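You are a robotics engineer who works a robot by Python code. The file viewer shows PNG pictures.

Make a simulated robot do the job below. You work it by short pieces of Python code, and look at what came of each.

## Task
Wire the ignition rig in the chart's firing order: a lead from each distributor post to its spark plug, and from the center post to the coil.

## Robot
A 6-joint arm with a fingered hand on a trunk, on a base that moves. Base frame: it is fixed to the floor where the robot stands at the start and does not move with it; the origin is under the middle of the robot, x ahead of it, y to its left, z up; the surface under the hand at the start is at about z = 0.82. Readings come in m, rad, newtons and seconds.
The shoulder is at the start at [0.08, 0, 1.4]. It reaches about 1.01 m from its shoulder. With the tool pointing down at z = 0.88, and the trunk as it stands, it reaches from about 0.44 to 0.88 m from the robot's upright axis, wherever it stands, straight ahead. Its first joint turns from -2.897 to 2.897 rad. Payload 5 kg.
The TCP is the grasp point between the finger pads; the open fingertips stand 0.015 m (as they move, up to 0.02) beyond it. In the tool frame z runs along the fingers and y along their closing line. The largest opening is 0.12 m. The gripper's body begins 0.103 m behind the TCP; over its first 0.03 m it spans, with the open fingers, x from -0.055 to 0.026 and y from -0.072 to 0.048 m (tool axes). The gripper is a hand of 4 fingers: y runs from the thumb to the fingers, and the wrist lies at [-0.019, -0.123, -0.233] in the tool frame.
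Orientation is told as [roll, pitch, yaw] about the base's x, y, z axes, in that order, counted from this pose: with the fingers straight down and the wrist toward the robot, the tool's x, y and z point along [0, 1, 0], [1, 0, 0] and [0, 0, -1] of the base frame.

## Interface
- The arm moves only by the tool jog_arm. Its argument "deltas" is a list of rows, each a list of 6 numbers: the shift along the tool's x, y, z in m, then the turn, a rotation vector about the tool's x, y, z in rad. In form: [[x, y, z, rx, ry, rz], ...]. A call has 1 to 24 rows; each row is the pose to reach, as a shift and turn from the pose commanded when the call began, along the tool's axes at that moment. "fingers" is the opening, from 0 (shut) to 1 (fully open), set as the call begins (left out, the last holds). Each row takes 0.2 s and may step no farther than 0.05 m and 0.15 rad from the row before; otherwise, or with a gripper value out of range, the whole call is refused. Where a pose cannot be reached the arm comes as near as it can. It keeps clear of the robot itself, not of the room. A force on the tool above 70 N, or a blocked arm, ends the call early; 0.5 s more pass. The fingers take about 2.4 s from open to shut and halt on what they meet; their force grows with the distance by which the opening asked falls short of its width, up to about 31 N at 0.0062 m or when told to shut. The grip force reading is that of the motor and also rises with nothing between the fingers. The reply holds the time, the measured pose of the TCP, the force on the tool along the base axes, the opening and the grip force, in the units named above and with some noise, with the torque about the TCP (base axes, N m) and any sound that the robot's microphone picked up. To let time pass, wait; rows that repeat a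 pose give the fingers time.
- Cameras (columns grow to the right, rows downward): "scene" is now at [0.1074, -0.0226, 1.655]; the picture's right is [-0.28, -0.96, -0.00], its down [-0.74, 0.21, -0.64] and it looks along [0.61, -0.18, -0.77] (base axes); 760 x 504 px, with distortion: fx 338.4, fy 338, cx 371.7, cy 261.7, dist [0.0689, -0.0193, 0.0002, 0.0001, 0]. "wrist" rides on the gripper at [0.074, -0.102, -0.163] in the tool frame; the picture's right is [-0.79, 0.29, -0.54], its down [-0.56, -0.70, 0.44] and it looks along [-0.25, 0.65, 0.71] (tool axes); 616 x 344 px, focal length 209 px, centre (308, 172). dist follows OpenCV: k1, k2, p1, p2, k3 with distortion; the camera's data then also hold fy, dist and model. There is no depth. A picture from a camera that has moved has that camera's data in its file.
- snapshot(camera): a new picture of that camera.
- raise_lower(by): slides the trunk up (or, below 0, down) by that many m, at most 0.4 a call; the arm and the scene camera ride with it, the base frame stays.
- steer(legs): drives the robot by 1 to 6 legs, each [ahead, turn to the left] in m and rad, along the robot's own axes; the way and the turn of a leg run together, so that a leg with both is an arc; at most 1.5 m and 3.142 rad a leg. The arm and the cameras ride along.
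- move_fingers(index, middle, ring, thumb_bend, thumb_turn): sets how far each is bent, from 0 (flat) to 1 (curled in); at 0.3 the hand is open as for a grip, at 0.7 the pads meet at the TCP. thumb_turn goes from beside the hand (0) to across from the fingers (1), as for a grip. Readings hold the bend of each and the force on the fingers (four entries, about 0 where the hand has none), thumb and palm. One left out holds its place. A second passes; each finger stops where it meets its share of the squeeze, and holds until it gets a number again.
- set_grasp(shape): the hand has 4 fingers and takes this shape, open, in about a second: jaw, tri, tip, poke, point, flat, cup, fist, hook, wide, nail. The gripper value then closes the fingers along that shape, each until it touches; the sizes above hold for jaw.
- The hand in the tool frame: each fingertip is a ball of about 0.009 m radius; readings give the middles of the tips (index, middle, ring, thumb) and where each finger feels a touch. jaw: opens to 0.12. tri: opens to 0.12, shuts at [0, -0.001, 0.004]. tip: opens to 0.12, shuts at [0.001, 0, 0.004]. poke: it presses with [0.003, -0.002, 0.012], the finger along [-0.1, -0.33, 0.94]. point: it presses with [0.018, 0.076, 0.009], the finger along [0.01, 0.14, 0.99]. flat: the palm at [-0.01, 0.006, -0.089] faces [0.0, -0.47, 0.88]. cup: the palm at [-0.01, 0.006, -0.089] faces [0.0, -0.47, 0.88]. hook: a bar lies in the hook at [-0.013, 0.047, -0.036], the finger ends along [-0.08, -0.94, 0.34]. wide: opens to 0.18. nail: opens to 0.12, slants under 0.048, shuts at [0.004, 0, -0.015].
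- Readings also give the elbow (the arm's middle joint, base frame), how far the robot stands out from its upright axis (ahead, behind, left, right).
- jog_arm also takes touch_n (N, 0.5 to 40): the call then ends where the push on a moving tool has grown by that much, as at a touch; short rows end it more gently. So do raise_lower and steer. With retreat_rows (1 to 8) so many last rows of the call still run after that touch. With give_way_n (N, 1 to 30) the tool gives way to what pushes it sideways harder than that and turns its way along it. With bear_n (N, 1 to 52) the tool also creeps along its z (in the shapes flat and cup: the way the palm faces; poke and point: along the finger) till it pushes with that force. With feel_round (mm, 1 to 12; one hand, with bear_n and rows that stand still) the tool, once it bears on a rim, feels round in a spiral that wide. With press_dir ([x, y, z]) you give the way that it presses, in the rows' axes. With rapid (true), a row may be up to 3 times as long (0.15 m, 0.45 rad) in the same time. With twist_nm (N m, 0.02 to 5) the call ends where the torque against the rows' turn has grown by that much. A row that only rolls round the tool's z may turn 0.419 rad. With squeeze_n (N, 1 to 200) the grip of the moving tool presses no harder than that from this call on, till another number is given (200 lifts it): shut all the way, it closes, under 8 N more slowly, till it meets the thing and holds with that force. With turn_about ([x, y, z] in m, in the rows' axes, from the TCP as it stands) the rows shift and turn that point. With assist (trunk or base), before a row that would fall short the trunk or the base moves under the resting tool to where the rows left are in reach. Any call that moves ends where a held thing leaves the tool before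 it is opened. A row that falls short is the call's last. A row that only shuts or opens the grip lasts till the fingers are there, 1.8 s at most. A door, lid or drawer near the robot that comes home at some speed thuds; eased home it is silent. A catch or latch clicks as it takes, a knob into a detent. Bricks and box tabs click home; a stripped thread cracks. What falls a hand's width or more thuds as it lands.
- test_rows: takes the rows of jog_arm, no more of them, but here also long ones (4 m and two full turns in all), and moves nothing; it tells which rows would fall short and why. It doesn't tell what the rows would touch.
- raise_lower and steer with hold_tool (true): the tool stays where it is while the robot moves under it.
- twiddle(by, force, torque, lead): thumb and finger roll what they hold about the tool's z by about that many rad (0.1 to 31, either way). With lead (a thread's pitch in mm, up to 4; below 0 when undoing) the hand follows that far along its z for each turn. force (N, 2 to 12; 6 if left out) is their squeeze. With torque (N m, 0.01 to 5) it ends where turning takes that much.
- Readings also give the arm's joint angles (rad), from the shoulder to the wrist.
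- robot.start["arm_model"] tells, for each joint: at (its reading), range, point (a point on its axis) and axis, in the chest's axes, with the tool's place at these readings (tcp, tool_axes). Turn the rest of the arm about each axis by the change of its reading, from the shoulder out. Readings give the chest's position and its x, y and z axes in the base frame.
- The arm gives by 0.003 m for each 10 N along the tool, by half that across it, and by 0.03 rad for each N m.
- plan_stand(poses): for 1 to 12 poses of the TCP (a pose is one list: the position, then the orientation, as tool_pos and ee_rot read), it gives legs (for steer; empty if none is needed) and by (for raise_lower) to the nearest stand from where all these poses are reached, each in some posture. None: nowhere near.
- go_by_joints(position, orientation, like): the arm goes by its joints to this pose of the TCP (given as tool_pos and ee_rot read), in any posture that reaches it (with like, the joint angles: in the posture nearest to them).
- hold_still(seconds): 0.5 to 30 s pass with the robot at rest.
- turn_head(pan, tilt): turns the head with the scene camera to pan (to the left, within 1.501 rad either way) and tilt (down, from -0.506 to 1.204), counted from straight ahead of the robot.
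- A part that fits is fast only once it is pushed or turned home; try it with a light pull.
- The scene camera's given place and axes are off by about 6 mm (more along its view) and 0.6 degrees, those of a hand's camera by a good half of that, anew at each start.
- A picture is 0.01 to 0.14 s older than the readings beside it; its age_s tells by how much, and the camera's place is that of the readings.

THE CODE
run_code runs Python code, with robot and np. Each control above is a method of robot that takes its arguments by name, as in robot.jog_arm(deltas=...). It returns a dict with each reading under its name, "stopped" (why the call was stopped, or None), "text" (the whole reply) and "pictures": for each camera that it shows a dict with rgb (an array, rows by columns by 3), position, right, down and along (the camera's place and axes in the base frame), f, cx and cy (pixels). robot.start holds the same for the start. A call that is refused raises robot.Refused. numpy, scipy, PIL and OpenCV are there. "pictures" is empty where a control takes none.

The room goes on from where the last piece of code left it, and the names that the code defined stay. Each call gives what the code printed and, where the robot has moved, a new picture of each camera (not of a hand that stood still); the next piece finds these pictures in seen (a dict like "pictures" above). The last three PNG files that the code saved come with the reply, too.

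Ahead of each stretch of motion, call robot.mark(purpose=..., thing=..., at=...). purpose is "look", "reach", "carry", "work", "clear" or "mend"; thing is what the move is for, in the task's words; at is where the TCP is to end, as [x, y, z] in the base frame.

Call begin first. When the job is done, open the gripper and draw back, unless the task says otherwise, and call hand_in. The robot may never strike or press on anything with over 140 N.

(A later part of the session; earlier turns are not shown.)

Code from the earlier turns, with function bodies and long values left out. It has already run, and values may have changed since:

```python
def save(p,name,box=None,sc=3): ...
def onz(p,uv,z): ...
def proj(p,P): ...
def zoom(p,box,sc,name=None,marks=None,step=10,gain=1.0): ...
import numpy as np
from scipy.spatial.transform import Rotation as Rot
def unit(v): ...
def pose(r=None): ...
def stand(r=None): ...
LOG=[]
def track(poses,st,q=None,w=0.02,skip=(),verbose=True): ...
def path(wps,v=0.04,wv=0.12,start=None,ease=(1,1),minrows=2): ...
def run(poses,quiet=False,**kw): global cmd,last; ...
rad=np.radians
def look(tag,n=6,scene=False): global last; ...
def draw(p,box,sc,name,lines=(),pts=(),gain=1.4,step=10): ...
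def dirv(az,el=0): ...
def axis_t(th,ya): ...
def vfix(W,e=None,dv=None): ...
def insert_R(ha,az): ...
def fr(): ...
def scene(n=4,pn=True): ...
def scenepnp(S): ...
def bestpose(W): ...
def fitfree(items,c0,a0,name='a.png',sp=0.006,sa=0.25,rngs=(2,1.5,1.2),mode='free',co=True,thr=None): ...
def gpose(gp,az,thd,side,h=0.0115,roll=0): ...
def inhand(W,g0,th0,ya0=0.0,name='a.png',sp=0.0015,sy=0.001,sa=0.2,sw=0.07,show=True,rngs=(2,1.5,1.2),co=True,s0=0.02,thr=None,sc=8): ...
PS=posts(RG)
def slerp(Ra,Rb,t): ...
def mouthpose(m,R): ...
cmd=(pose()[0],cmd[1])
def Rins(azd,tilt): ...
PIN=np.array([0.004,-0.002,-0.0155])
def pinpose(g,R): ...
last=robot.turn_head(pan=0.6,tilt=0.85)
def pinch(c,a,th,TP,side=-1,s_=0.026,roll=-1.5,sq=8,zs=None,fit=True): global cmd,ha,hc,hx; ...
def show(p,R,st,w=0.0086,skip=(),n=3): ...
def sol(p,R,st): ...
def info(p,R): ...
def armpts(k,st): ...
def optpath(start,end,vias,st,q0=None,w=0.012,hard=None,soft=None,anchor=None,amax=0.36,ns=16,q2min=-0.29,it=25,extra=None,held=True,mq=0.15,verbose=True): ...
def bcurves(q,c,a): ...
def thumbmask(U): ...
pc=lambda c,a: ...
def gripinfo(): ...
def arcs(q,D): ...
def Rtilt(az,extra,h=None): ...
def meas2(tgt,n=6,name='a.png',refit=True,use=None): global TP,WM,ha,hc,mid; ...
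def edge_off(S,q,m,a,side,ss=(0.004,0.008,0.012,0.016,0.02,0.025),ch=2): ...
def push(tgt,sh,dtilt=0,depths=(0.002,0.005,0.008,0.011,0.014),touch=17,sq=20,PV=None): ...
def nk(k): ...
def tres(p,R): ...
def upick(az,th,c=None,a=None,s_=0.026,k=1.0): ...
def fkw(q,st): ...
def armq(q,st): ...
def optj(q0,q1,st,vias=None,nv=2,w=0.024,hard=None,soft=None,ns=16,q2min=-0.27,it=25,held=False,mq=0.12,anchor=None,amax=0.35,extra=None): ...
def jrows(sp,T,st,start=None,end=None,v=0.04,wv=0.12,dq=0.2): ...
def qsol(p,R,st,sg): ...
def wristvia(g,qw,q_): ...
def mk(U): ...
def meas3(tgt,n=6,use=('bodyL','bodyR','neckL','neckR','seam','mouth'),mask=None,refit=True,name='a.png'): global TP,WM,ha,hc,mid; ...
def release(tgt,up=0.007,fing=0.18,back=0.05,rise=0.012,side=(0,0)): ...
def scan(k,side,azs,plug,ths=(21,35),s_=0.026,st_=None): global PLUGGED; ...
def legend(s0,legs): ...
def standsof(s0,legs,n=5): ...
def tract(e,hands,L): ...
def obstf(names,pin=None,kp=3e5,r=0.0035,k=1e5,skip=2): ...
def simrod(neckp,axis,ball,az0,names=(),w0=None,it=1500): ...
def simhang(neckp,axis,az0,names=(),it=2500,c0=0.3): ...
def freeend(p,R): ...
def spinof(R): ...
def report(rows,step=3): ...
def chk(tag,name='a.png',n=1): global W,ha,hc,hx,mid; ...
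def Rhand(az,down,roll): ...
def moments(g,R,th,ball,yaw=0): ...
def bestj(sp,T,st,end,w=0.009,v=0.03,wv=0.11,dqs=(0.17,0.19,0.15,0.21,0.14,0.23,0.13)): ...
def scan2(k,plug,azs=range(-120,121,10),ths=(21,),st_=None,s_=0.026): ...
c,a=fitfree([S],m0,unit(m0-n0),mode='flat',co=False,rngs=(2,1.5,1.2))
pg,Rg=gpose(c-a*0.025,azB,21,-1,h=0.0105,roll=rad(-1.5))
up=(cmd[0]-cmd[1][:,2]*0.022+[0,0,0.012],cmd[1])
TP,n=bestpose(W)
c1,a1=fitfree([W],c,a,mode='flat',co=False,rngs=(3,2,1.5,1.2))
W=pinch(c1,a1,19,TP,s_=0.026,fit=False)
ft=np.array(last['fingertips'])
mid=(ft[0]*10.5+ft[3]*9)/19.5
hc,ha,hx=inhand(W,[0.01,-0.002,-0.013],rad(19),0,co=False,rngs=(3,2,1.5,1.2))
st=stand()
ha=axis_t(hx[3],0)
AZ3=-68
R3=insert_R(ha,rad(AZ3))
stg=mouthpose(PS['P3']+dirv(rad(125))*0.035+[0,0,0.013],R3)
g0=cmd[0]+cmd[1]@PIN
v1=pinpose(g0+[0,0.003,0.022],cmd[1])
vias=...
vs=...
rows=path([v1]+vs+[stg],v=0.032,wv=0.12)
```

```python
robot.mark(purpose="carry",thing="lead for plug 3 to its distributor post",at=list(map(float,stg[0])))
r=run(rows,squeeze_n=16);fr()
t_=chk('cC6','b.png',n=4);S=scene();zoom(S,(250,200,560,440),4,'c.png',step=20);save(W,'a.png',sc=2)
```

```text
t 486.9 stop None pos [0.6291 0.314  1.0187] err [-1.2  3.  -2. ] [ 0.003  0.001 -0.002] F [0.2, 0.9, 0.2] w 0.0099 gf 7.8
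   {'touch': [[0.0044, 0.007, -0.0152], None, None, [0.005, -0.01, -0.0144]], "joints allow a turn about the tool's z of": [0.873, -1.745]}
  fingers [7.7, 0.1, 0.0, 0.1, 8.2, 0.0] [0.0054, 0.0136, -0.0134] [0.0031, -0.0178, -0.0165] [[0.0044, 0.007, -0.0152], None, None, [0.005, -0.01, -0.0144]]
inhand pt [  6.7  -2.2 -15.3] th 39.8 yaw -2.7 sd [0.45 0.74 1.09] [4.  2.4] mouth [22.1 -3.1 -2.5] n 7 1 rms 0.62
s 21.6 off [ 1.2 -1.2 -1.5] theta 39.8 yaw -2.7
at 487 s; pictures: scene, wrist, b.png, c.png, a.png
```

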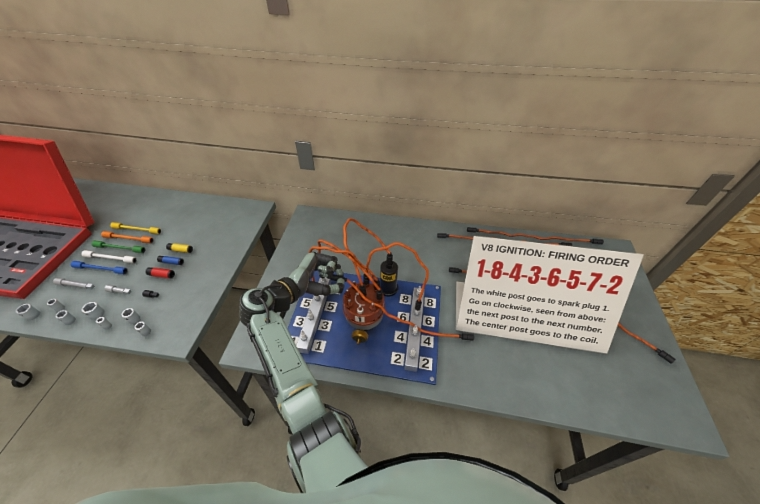

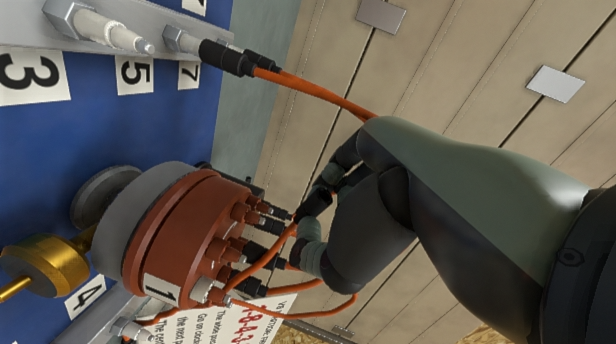

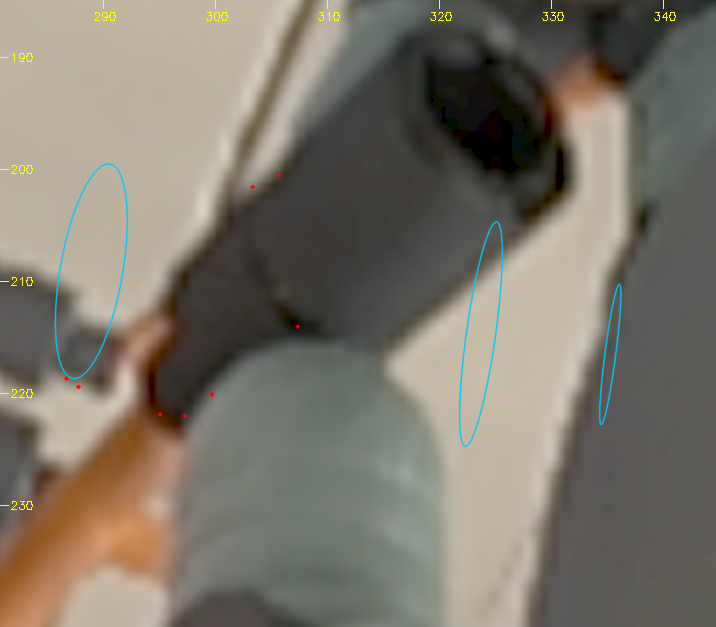

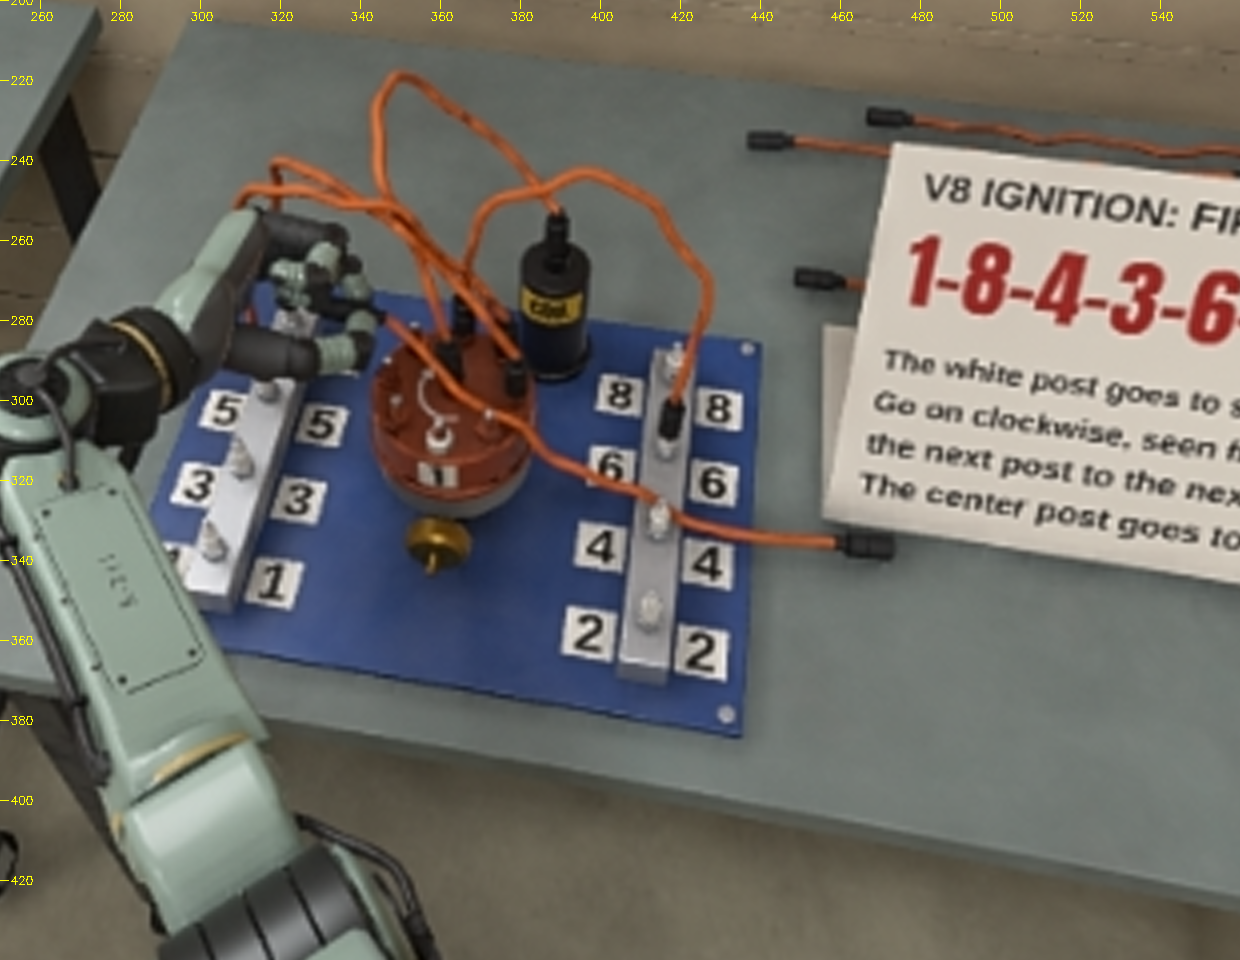

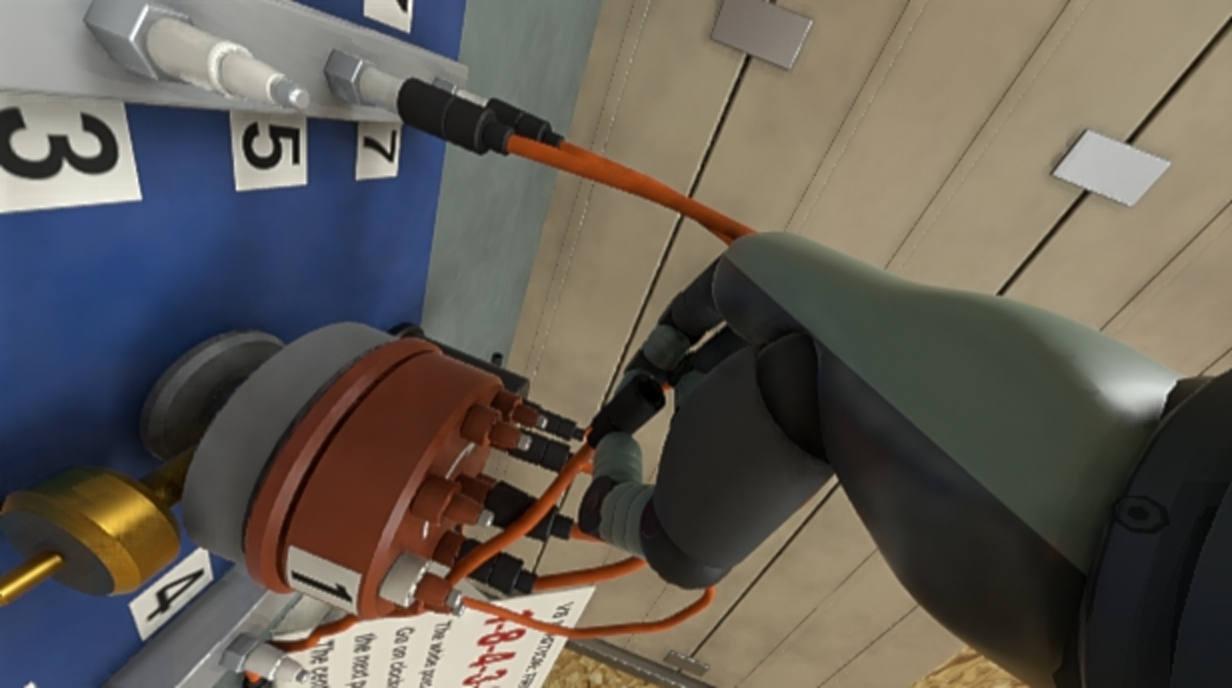

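```python
st=stand();print(LOG[-1][:600]);ha=axis_t(rad(-90),0);hc=mid+ha*0.026
Rd=Rins(-85,50);Ed=pinpose((0.525,-0.085,0.85),Rd);show(*Ed,st,w=0.01,n=4)
vias=[((0.56,0.30,1.055),Rins(-68,26)),((0.535,0.16,1.04),Rins(-75,38)),((0.525,0.0,0.94),Rins(-82,48))]
vs=optpath(cmd,Ed,vias,st,hard={'rig':0.022,'table':0.02,'board':0.02,'chart':0.03},soft={'cab_a':0.012,'cab_b':0.02,'cab_c':0.008,'cab_e':0.004},q2min=-0.22,w=0.009,ns=20,extra=lambda gs,Rs:np.r_[np.maximum(0,gs[:,0]-np.interp(gs[:,1],[0,0.25,0.33],[0.54,0.555,0.64]))*150,np.maximum(0,np.interp(gs[:,1],[-0.08,0.05,0.2,0.3],[0.84,0.95,1.03,1.02])-gs[:,2])*100])
rows=path(vs+[Ed],v=0.032,wv=0.12);k=track(rows,st,w=0.009)
for p,R in rows[::3]+[rows[-1]]: print(np.round(p+R@PIN,3),info(p,R))
```

```text
t: 486.9
tool_pos: [0.6291, 0.314, 1.0187]
ee_rot: [-1.219, 0.0, 0.382]
wrist_force: [0.2, 0.9, 0.2]
ft_torque: [0.03, 0.05, 0.01]
gripper_width: 0.0099
grasp_force: 7.8
shape: nail
bend: [0.74, 1.0, 1.0, 0.48, 1.0]
finger forces: [7.7, 0.1, 0.0, 0.1, 8.2, 0.0]
fingertips: [[0.0054, 0.0136, -0.0134], [-0.0111, -0.0028, -0.0698], [-0.0327, -0.0052, -0.0773], [0.0031, -0.0178, -0.0165]]
touch: [[0.0044, 0.007, -0.0152], -, -, [0.005, -0.01, -0.0144]]
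joint angles: [-1.164, 0.408, 0.0, 1.21, -1.264, -1.271, 0.077]
elbow: [0.1797, 0.236, 1.1447]
joints allow a turn about the tool's z of: [0.873, -
   [ 0.528 -0.098  0.841] [-0.22 -0.02  1.53 -0.5  -0.7  -0.3 ] m0.25 | [-0.22 -0.02  1.53  2.64  0.7   2.84] m0.16 [(0.0228, 'table', 'index'), (0.0557, 'foot', 'index'), (0.0582, 'chart', 'index'), (0.073, 'rig', 'cam')]
cost 1.43 in 12s [[0.559, 0.268, 1.038], [0.534, 0.149, 1.011], [0.536, 0.029, 0.935]]
rows 18 joint margin 0.25 (17, 1) max dq 0.12 end q [-0.22 -0.02  0.    1.53 -0.5  -0.7  -0.3 ] 
 clear [(0.002, 'cab_c', 'palm', 0), (0.0117, 'cab_a', 'index', 4), (0.0131, 'cab_e', 'curl', 0), (0.0216, 'rig', 'index', 6), (0.0228, 'table', 'index', 17), (0.0507, 'cab_b', 'index', 10)]
[0.614 0.32  1.025] boot azm 112 tilt 110 | fingers az -68 down 20
[0.556 0.262 1.038] boot azm 110 tilt 109 | fingers az -70 down 19
[0.535 0.175 1.019] boot azm 101 tilt 116 | fingers az -79 down 26
[0.535 0.092 0.98 ] boot azm 93 tilt 123 | fingers az -87 down 33
[0.536 0.016 0.925] boot azm 89 tilt 130 | fingers az -91 down 40
[ 0.529 -0.059  0.87 ] boot azm 92 tilt 137 | fingers az -88 down 47
[ 0.525 -0.085  0.85 ] boot azm 95 tilt 140 | fingers az -85 down 50
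at 487 s; pictures: none, as the robot has not moved
```

```python
robot.mark(purpose="mend",thing="lead for plug 3: square the swivelled boot on the table",at=list(map(float,Ed[0])))
r=run(rows,squeeze_n=10,fingers=0);fr()
W=look('cC7',3);S=scene();zoom(S,(400,280,700,460),4,'c.png',step=20);zoom(W,(270,170,350,250),9,'a.png',gain=2)
```

```text
t 491.3 stop stopped in row 18: the held thing left the tool; the commanded pose is now the measured one pos [ 0.5283 -0.0945  0.8422] err [0. 0. 0.] [0. 0. 0.] F [0.6, -0.6, 0.3] w 0.0 gf 2.7
   {"joints allow a turn about the tool's z of": [1.92, -2.443], 'stopped in row 18': 'the held thing left the tool; the commanded pose is now the measured one'}
  fingers [0.1, 0.0, 0.0, 0.0, 0.0, 0.0] [0.0055, 0.0072, -0.0138] [0.0028, -0.0107, -0.0162] None
at 491 s; pictures: scene, wrist, c.png, a.png
```

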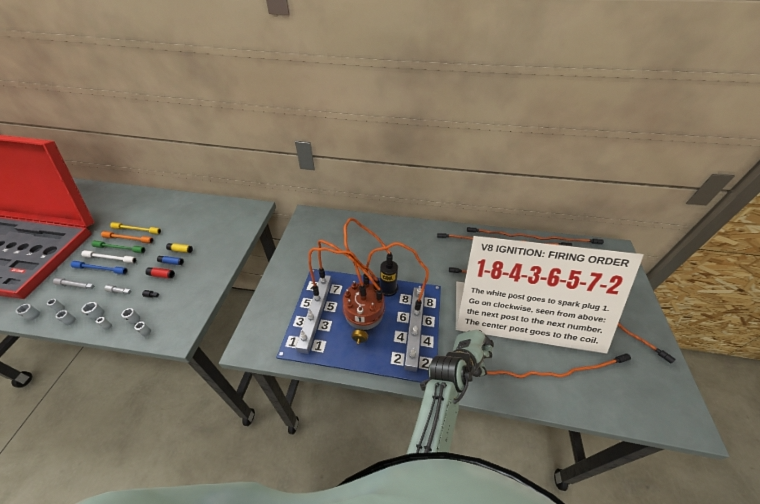

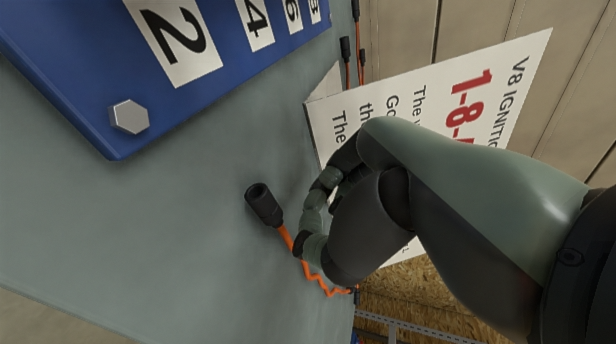

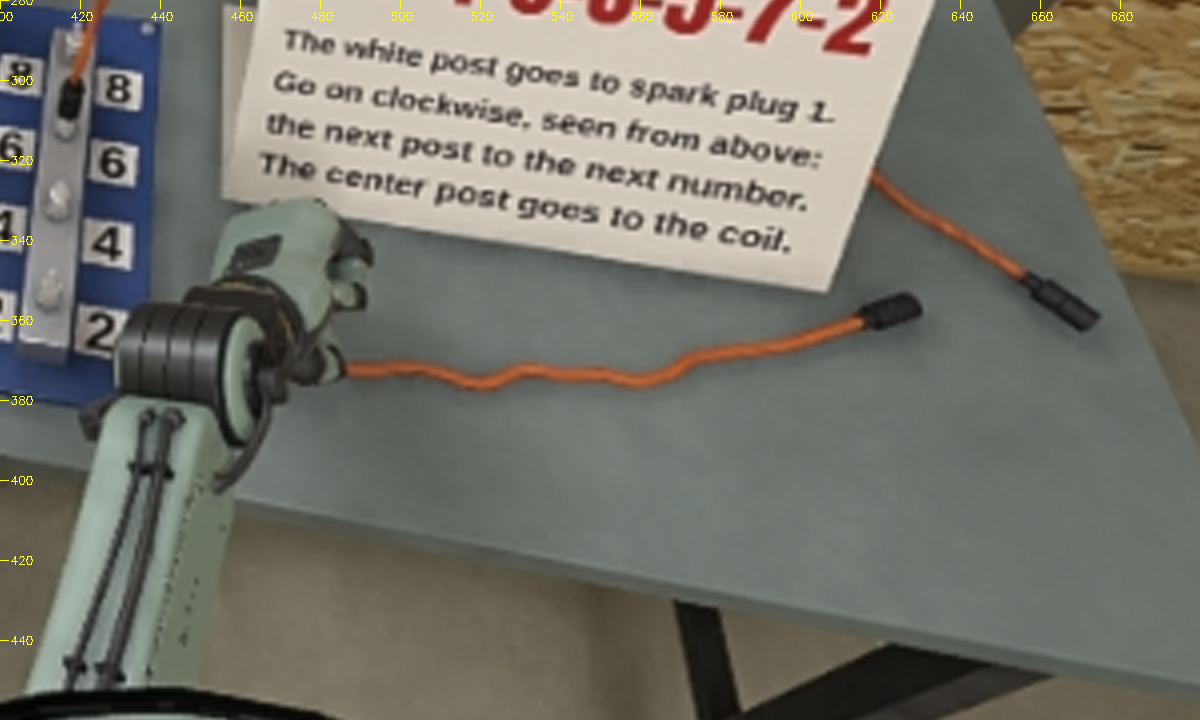

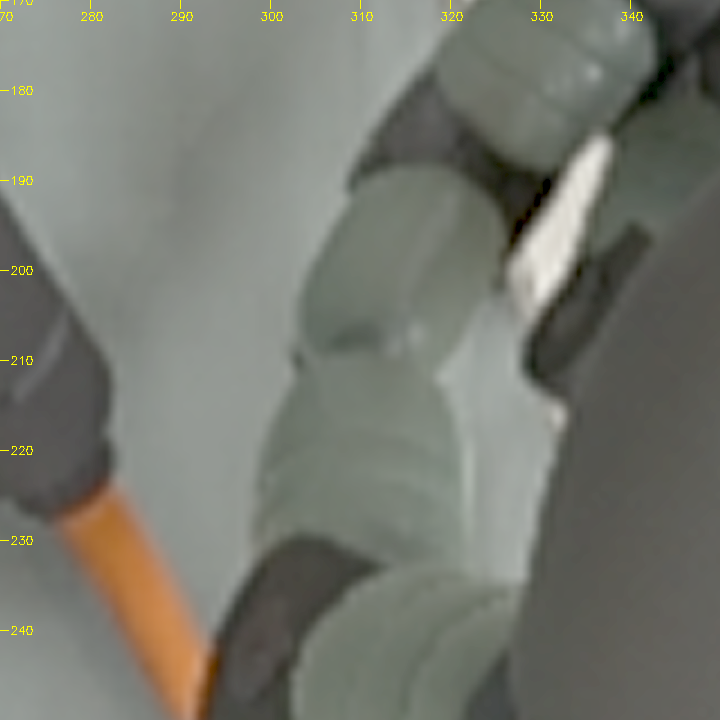

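```python
TP,n=bestpose(W);q=vfix(W);m0=onz(q,(256,192),0.829);n0=onz(q,(277,224),0.829);print(n,m0,n0)
c,a=fitfree([W],m0,unit(m0-n0),mode='flat',co=False,rngs=(3,2,1.5,1.2),name='b.png')
azB=np.arctan2(a[1],a[0]);pg,Rg=gpose(c-a*0.026,azB,20,-1,h=0.0105,roll=rad(-1.5));hov=(pg+[0,0,0.022],Rg);show(*hov,st,w=0.024,n=4)
via=pinpose((pg+Rg@PIN+cmd[0]+cmd[1]@PIN)/2+[0,0,0.03],slerp(cmd[1],Rg,0.5))
rows=path([via,hov],v=0.03,wv=0.125);k=track(rows,st,w=0.024)
if k['margin']>0.05 and k['worst'][0][0]>0.012:
    robot.mark(purpose="reach",thing="lead for plug 3, jointed end",at=list(map(float,pg)))
    run(rows,fingers=0.21);W=look('hovC3',4);TP,n=bestpose(W);print(n,np.round((TP[0]-cmd[0])*1000,1))
    c1,a1=fitfree([W],c,a,mode='flat',co=False,rngs=(3,2,1.5,1.2))
```

```text
45 [ 0.5008 -0.0309  0.829 ] [ 0.5049 -0.0727  0.829 ]
boot mouth [ 0.5001 -0.0299  0.829 ] axis [-0.1383  0.9904  0.    ] az 97.9 el 0.0 sd [0.1 0.1 6. ] [ 0.2 14.3] n [54] rms 0.16
   [ 0.504 -0.053  0.836] [ 0.22  0.18  1.33  0.72 -1.28 -0.81] m0.45 | [ 0.22  0.18  1.33 -2.42  1.28  2.33] m0.44 [(0.0255, 'table', 'thumb'), (0.078, 'foot', 'index'), (0.0793, 'board', 'index'), (0.0805, 'chart', 'index')]
rows 11 joint margin 0.26 (2, 1) max dq 0.18 end q [ 0.22  0.18  0.    1.33  0.72 -1.28 -0.81] 
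 clear [(0.0255, 'table', 'thumb', 10), (0.0577, 'foot', 'index', 0), (0.0595, 'chart', 'index', 0), (0.0792, 'rig', 'cam', 0), (0.0793, 'board', 'index', 10), (0.1472, 'cab_b', 'palm', 0)]
t 494.0 stop None pos [ 0.5039 -0.054   0.8362] err [-0.3 -1.3 -0.1] [-0.001  0.002 -0.001] F [-0.4, -0.3, -0.7] w 0.0247 gf 0.1
   {"joints allow a turn about the tool's z of": [2.967, -1.047]}
174 [ 0.5 -1.2  1.1]
boot mouth [ 0.5008 -0.0305  0.829 ] axis [-0.1262  0.992   0.    ] az 97.3 el 0.0 sd [0.1 0.1 6. ] [ 0.3 14.3] n [47] rms 0.15
at 494 s; pictures: scene, wrist, b.png, a.png
```

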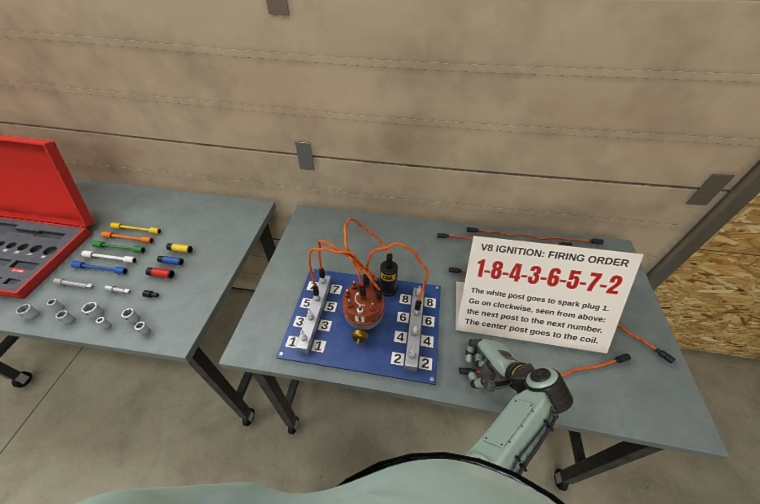

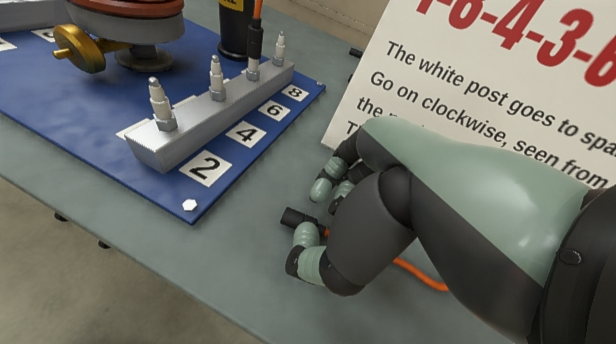

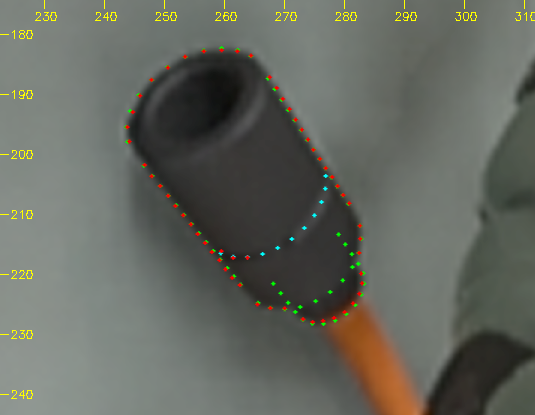

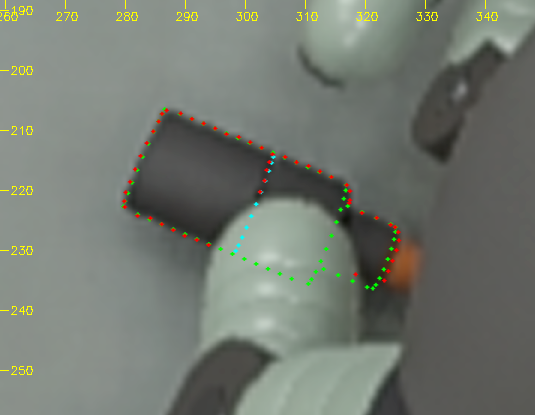

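```python
W=pinch(c1,a1,20,TP,s_=0.0265,fit=False)
g0=cmd[0]+cmd[1]@PIN;v1=pinpose(g0+[0,0.003,0.02],cmd[1])
robot.mark(purpose="carry",thing="lead for plug 3 to its distributor post",at=[0.64,0.30,1.02])
r=run(path([v1],v=0.012),squeeze_n=19,fingers=0);fr()
hx=np.array([0.01,-0.002,-0.013,rad(20),0]);t_=chk('cC8',n=3)
```

```text
t 495.9 stop stopped in row 6: the force on the tool changed by as much as was asked; the commanded pose now lies on the row's line, as far along as the tool got pos [ 0.5048 -0.0526  0.8146] err [0. 0. 0.] [0. 0. 0.] F [-0.2, -0.3, 0.4] w 0.0247 gf 0.2
   {'touch': [None, None, None, [-0.003, -0.0257, -0.0064]], "joints allow a turn about the tool's z of": [2.793, -0.873], 'stopped in row 6': "the force on the tool changed by as much as was asked; the commanded pose now lies on the row's line, as far along as the tool got"}
[[ 0.5266 -0.0511  0.83  ]
 [ 0.4822 -0.058   0.8301]]
t 498.1 stop None pos [ 0.5055 -0.0551  0.814 ] err [ 0.7 -2.5 -0.6] [ 0.001  0.001 -0.002] F [0.1, 0.1, 2.3] w 0.0115 gf 8.0
   {'mean force': [-0.64, 0.15, 3.22], 'touch': [[0.0044, 0.0073, -0.0155], None, None, [0.0014, -0.0117, -0.0146]], "joints allow a turn about the tool's z of": [2.793, -0.873]}
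  fingers [6.3, 0.0, 0.0, 0.0, 8.4, 0.0] [0.0052, 0.0135, -0.015] [0.0035, -0.0178, -0.0174] [[0.0044, 0.0073, -0.0155], None, None, [0.0014, -0.0117, -0.0146]]
t 499.2 stop None pos [ 0.5044 -0.051   0.8325] err [-0.4 -1.4 -1.5] [-0.001 -0.001 -0.   ] F [0.2, -0.8, -1.1] w 0.0103 gf 18.7
   {'touch': [[0.0051, 0.007, -0.0152], None, None, [0.0029, -0.0099, -0.0166]], "joints allow a turn about the tool's z of": [2.967, -1.047]}
  fingers [16.7, 0.0, 0.1, 0.0, 16.8, 0.0] [0.0052, 0.0135, -0.015] [0.0018, -0.017, -0.0173] [[0.0051, 0.007, -0.0152], None, None, [0.0029, -0.0099, -0.0166]]
inhand pt [  8.   -2.6 -14.4] th 21.9 yaw -2.7 sd [0.25 0.38 0.6 ] [1.4 0.9] mouth [26.6 -3.5 -6.9] n 40 4 rms 0.14
s 24.8 off [-0.  -1.8 -0.1] theta 21.9 yaw -2.7
at 499 s; pictures: scene, wrist, a.png
```

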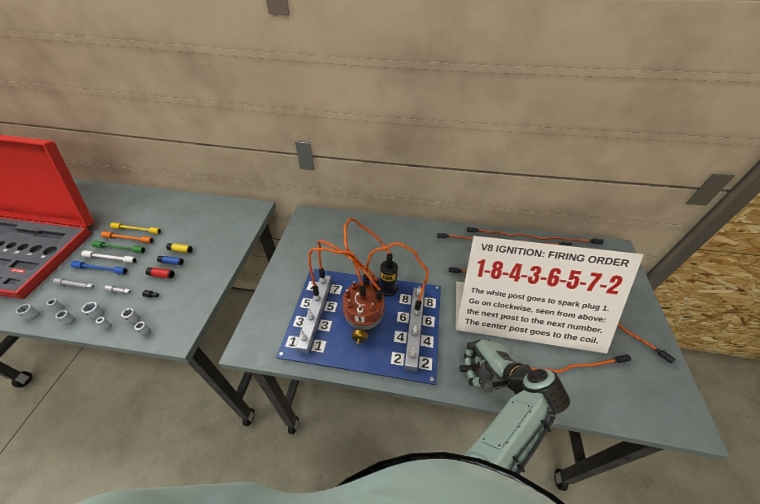

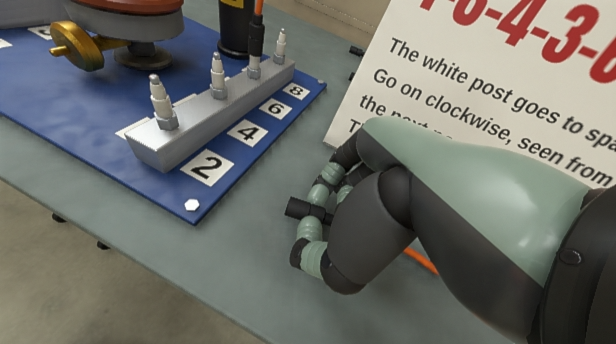

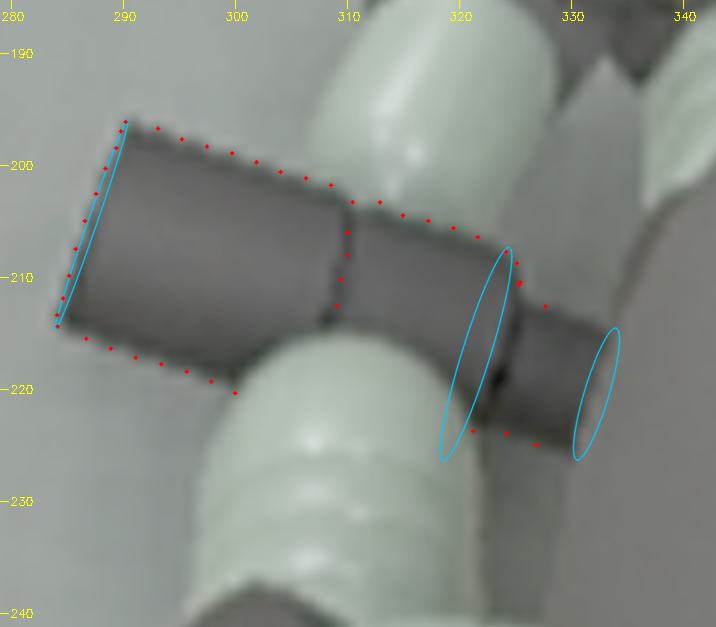

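```python
st=stand();hx[3]=rad(20);hx[4]=rad(-2);ha=axis_t(hx[3],hx[4]);hc=mid+ha*0.0255+[0,0,0.001]
def cabdir(g):
    el=np.interp(g[2],[0.83,0.9,1.05],[-3,-25,-38])
    if g[1]<0.27 or g[0]<0.585: return dirv(rad(-88),rad(el))
    d=np.array([0.598,0.268])-g[:2];az=np.degrees(np.arctan2(d[1],d[0]));az=az-360 if az>0 else az
    return dirv(rad(min(az,-88)),rad(-25))
def swv(g,R):
    th=hx[3];return cabdir(g)@(R@np.array([np.sin(th),0,-np.cos(th)]))
ex=lambda gs,Rs:np.r_[[(swv(g,R)-0.05)*7 for g,R in zip(gs,Rs)],np.maximum(0,gs[:,0]-0.545)*150,np.maximum(0,np.interp(gs[:,1],[-0.05,0.05,0.18,0.3],[0.84,0.93,1.02,1.04])-gs[:,2])*100]
E1=pinpose((0.54,0.365,1.045),Rhand(-4,20,25));print(sol(*E1,st),swv(E1[0]+E1[1]@PIN,E1[1]))
q0=np.array(last['joint angles']);best=None
for sg,vw in((-1,[[0.9,-0.9,-1.2],[0.2,-0.5,-0.9]]),(1,[[1.2,-0.8,-1.4],[0.4,0.0,-1.0]])):
    q1=qsol(*E1,st,sg);V=[wristvia(np.array(g),w_,q0+(q1-q0)*f) for g,w_,f in zip(((0.52,0.08,0.96),(0.53,0.23,1.04)),vw,(0.33,0.66))]
    sp,T=optj(q0,q1,st,vias=V,w=0.009,held=True,hard={'rig':0.025,'table':0.02,'board':0.02,'chart':0.03},soft={'cab_a':0.02,'cab_b':0.02,'cab_c':0.02,'cab_e':0.02},q2min=-0.23,extra=ex,ns=18)
    rows,k=bestj(sp,T,st,E1,v=0.03)
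    for p,R in rows[::3]+[rows[-1]]: print(np.round(p+R@PIN,3),info(p,R),'swv %.2f'%swv(p+R@PIN,R))
    globals()['plan%d'%(sg+1)]=rows
```

```text
[-0.93 -0.14  1.83  0.04 -0.15 -1.06] m0.13 | [-0.93 -0.14  1.83 -3.1   0.15  2.08] m-0.24 -0.2142490385570783
cost 6.67 in 9s
rows 42 joint margin 0.07 (31, 1) max dq 0.17 end q [-0.93 -0.14  0.    1.83  0.04 -0.15 -1.06] 
 clear [(0.0273, 'table', 'thumb', 0), (0.0447, 'rig', 'thumb', 23), (0.0557, 'cab_a', 'ttip', 25), (0.059, 'board', 'index', 2), (0.0629, 'cab_e', 'thumb', 25), (0.0776, 'cab_c', 'ttip', 26)]
[ 0.501 -0.044  0.854] boot azm 100 tilt 92 | fingers az 94 down 68 swv -0.15
[0.487 0.011 0.895] boot azm 104 tilt 108 | fingers az 95 down 52 swv -0.08
[0.468 0.067 0.954] boot azm 116 tilt 120 | fingers az 96 down 38 swv 0.06
[0.465 0.118 0.995] boot azm 131 tilt 114 | fingers az 91 down 35 swv 0.10
[0.479 0.161 1.012] boot azm 136 tilt 99 | fingers az 79 down 36 swv 0.07
[0.498 0.198 1.023] boot azm 134 tilt 83 | fingers az 63 down 36 swv 0.04
[0.517 0.232 1.032] boot azm 128 tilt 66 | fingers az 47 down 33 swv 0.02
[0.533 0.26  1.041] boot azm 119 tilt 50 | fingers az 32 down 28 swv 0.01
[0.543 0.283 1.05 ] boot azm 103 tilt 34 | fingers az 19 down 20 swv 0.01
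[0.546 0.301 1.06 ] boot azm 74 tilt 21 | fingers az 8 down 12 swv 0.05
[0.538 0.32  1.071] boot azm 17 tilt 17 | fingers az -1 down 4 swv 0.09
[0.533 0.339 1.068] boot azm 17 tilt 15 | fingers az -4 down 6 swv 0.03
[0.535 0.352 1.059] boot azm 48 tilt 15 | fingers az -5 down 11 swv -0.07
[0.538 0.362 1.048] boot azm 76 tilt 19 | fingers az -4 down 18 swv -0.18
[0.54  0.365 1.045] boot azm 82 tilt 21 | fingers az -4 down 20 swv -0.21
cost 10.59 in 9s
rows 58 joint margin -0.24 (57, 4) max dq 0.22 end q [-0.93 -0.14  0.    1.83 -3.1   0.15  2.08] 
 clear [(0.0266, 'table', 'thumb', 0), (0.0427, 'rig', 'thumb', 23), (0.0589, 'board', 'index', 2), (0.0626, 'cab_e', 'ttip', 34), (0.0632, 'cab_a', 'thumb', 25), (0.071, 'cab_c', 'itip', 37)]
[ 0.5   -0.044  0.853] boot azm 100 tilt 92 | fingers az 93 down 68 swv -0.14
[0.483 0.008 0.891] boot azm 103 tilt 108 | fingers az 90 down 52 swv -0.06
[0.464 0.062 0.95 ] boot azm 115 tilt 117 | fingers az 88 down 38 swv 0.07
[0.464 0.109 0.989] boot azm 128 tilt 109 | fingers az 81 down 35 swv 0.09
[0.478 0.15  1.008] boot azm 131 tilt 94 | fingers az 69 down 36 swv 0.05
[0.497 0.19  1.021] boot azm 130 tilt 76 | fingers az 55 down 35 swv 0.02
[0.515 0.229 1.03 ] boot azm 125 tilt 59 | fingers az 40 down 32 swv 0.01
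[0.528 0.265 1.036] boot azm 117 tilt 41 | fingers az 27 down 27 swv 0.01
[0.536 0.295 1.04 ] boot azm 104 tilt 24 | fingers az 16 down 21 swv 0.03
[0.539 0.314 1.044] boot azm 58 tilt 10 | fingers az 6 down 14 swv 0.06
[0.543 0.314 1.058] boot azm -17 tilt 14 | fingers az -4 down 7 swv 0.06
[0.545 0.308 1.079] boot azm -22 tilt 19 | fingers az -10 down 2 swv 0.04
[0.545 0.311 1.101] boot azm -12 tilt 22 | fingers az -13 down -2 swv 0.03
[0.542 0.323 1.115] boot azm -0 tilt 24 | fingers az -12 down -3 swv 0.04
[0.539 0.339 1.119] boot azm 12 tilt 25 | fingers az -9 down -3 swv 0.05
[0.535 0.356 1.112] boot azm 25 tilt 23 | fingers az -6 down -0 swv 0.04
[0.533 0.368 1.097] boot azm 39 tilt 21 | fingers az -3 down 4 swv 0.01
[0.533 0.373 1.078] boot azm 56 tilt 20 | fingers az -2 down 10 swv -0.05
[0.536 0.371 1.057] boot azm 73 tilt 20 | fingers az -3 down 16 swv -0.14
[0.54  0.365 1.045] boot azm 82 tilt 21 | fingers az -4 down 20 swv -0.21
[0.54  0.365 1.045] boot azm 82 tilt 21 | fingers az -4 down 20 swv -0.21
at 499 s; pictures: none, as the robot has not moved
```

```python
def rotlen(Rs): r=Rot.from_matrix(Rs);return (r[:-1].inv()*r[1:]).magnitude()
ex=lambda gs,Rs:np.r_[[max(0,-0.33-swv(g,R))*12 for g,R in zip(gs,Rs)],rotlen(Rs)*3,np.maximum(0,gs[:,0]-0.545)*150,np.maximum(0,np.interp(gs[:,1],[-0.05,0.05,0.18,0.3],[0.84,0.93,1.02,1.04])-gs[:,2])*100]
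E1=pinpose((0.545,0.365,1.045),Rhand(-10,22,18));print(sol(*E1,st),swv(E1[0]+E1[1]@PIN,E1[1]))
q1=qsol(*E1,st,-1);V=[wristvia(np.array(g),(q0+(q1-q0)*f)[4:],q0+(q1-q0)*f) for g,f in zip(((0.52,0.08,0.96),(0.53,0.23,1.04)),(0.33,0.66))]
sp,T=optj(q0,q1,st,vias=V,w=0.009,held=True,hard={'rig':0.025,'table':0.02,'board':0.02,'chart':0.03},soft={'cab_a':0.02,'cab_b':0.02,'cab_c':0.02,'cab_e':0.02},q2min=-0.22,extra=ex,ns=18)
rows,k=bestj(sp,T,st,E1,v=0.03)
for p,R in rows[::2]+[rows[-1]]: print(np.round(p+R@PIN,3),info(p,R),'swv %.2f'%swv(p+R@PIN,R))
```

```text
[-0.98 -0.11  1.86 -0.35 -0.33 -0.75] m0.16 | [-0.98 -0.11  1.86  2.79  0.33  2.39] m0.07 -0.2763506011648897
cost 3.86 in 9s
rows 24 joint margin 0.12 (15, 1) max dq 0.17 end q [-0.98 -0.11  0.    1.86 -0.35 -0.33 -0.75] 
 clear [(0.0281, 'table', 'thumb', 0), (0.0425, 'rig', 'thumb', 6), (0.0487, 'cab_e', 'curl', 14), (0.0525, 'cab_a', 'itip', 13), (0.0633, 'board', 'thumb', 2), (0.0665, 'cab_c', 'curl', 14)]
[ 0.505 -0.043  0.855] boot azm 100 tilt 90 | fingers az 90 down 70 swv -0.18
[ 0.515 -0.005  0.884] boot azm 105 tilt 90 | fingers az 75 down 66 swv -0.29
[0.522 0.039 0.921] boot azm 110 tilt 89 | fingers az 63 down 61 swv -0.34
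[0.527 0.083 0.957] boot azm 114 tilt 85 | fingers az 53 down 56 swv -0.33
[0.533 0.13  0.991] boot azm 116 tilt 78 | fingers az 44 down 52 swv -0.33
[0.54  0.181 1.019] boot azm 117 tilt 69 | fingers az 34 down 48 swv -0.33
[0.545 0.233 1.041] boot azm 116 tilt 57 | fingers az 23 down 43 swv -0.34
[0.545 0.279 1.054] boot azm 113 tilt 45 | fingers az 13 down 39 swv -0.33
[0.544 0.314 1.053] boot azm 110 tilt 34 | fingers az 4 down 35 swv -0.33
[0.544 0.332 1.046] boot azm 106 tilt 26 | fingers az -3 down 31 swv -0.34
[0.545 0.347 1.043] boot azm 100 tilt 20 | fingers az -7 down 27 swv -0.32
[0.545 0.362 1.044] boot azm 88 tilt 16 | fingers az -10 down 23 swv -0.29
[0.545 0.365 1.045] boot azm 85 tilt 15 | fingers az -10 down 22 swv -0.28
at 499 s; pictures: none, as the robot has not moved
```

```python
r=run(rows);fr();t_=chk('cC9','b.png',n=3);S=scene();zoom(S,(250,200,560,440),4,'c.png',step=20)
```

```text
t 504.5 stop None pos [0.5628 0.3619 1.0429] err [ 1.9 -1.  -0.4] [ 0.001 -0.001 -0.005] F [0.4, 0.4, 0.1] w 0.0102 gf 19.0
   {'touch': [[0.0048, 0.0064, -0.0155], None, None, [0.004, -0.01, -0.0163]], "joints allow a turn about the tool's z of": [0.0, -2.793]}
  fingers [17.6, 0.0, 0.0, 0.0, 17.7, 0.0] [0.0052, 0.0135, -0.015] [0.005, -0.0178, -0.0168] [[0.0048, 0.0064, -0.0155], None, None, [0.004, -0.01, -0.0163]]
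inhand pt [  9.2  -0.9 -12.8] th 4.9 yaw 0.7 sd [0.21 0.33 0.5 ] [1.4 0.9] mouth [ 29.2  -0.7 -11.1] n 40 2 rms 0.14
s 24.4 off [-0.2 -0.1  2.6] theta 4.9 yaw 0.7
at 505 s; pictures: scene, wrist, b.png, c.png
```

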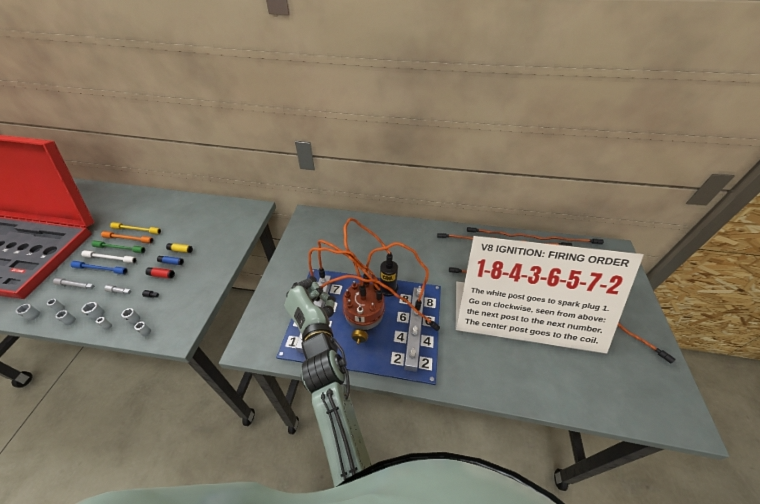

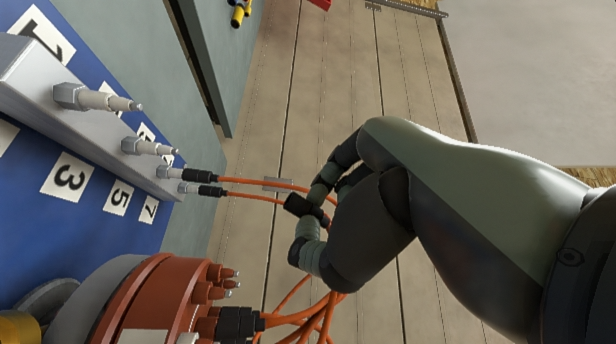

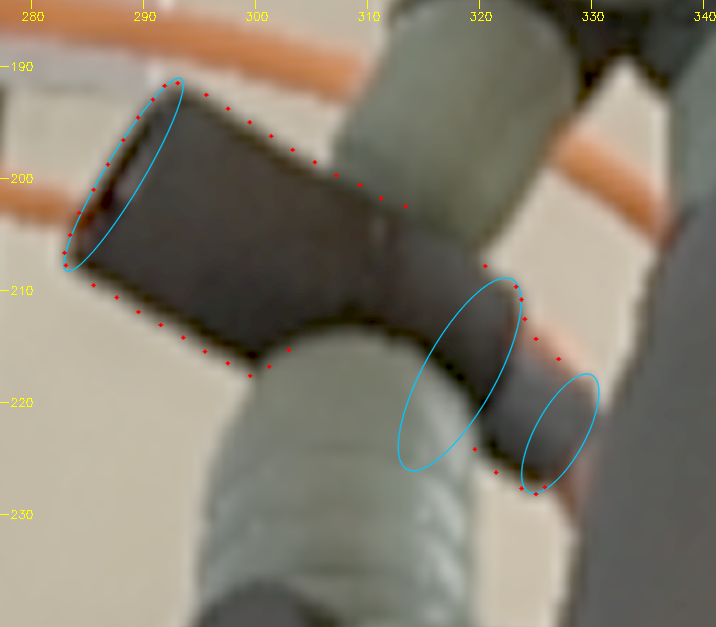

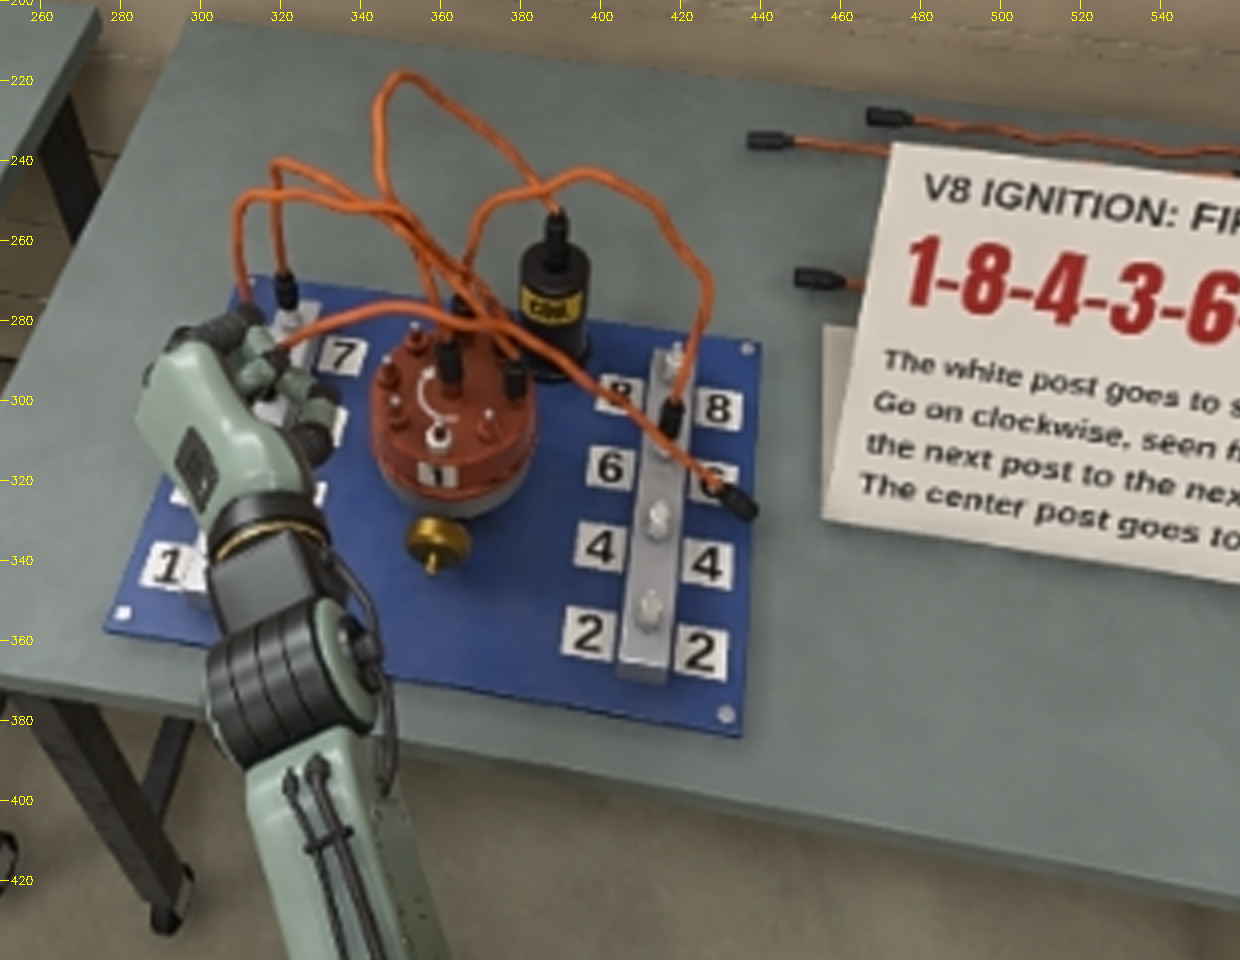

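```python
S=scene(8);scenepnp(S);W=look('cC10',6);qs=vfix(S)
p,R=pose();m=p+R@hc;a=R@ha
draw(S,(295,255,395,335),12,'a.png',lines=[(proj(qs,[m,m-a*0.0423,m-a*0.07]),(0,255,0))],pts=[(proj(qs,m-a*0.0423),(0,255,255))],gain=1.5)
zoom(W,(240,160,380,344),6,'b.png',gain=1.8);zoom(S,(380,270,470,350),12,'c.png',gain=1.4)
print(info(p,R),m-a*0.0423,onz(qs,(438.5,329),0.832))
```

```text
boot azm 120 tilt 25 | fingers az -10 down 22 [0.5528 0.3584 1.0595] [0.6195 0.0333 0.832 ]
at 510 s; pictures: a.png, b.png, c.png
```

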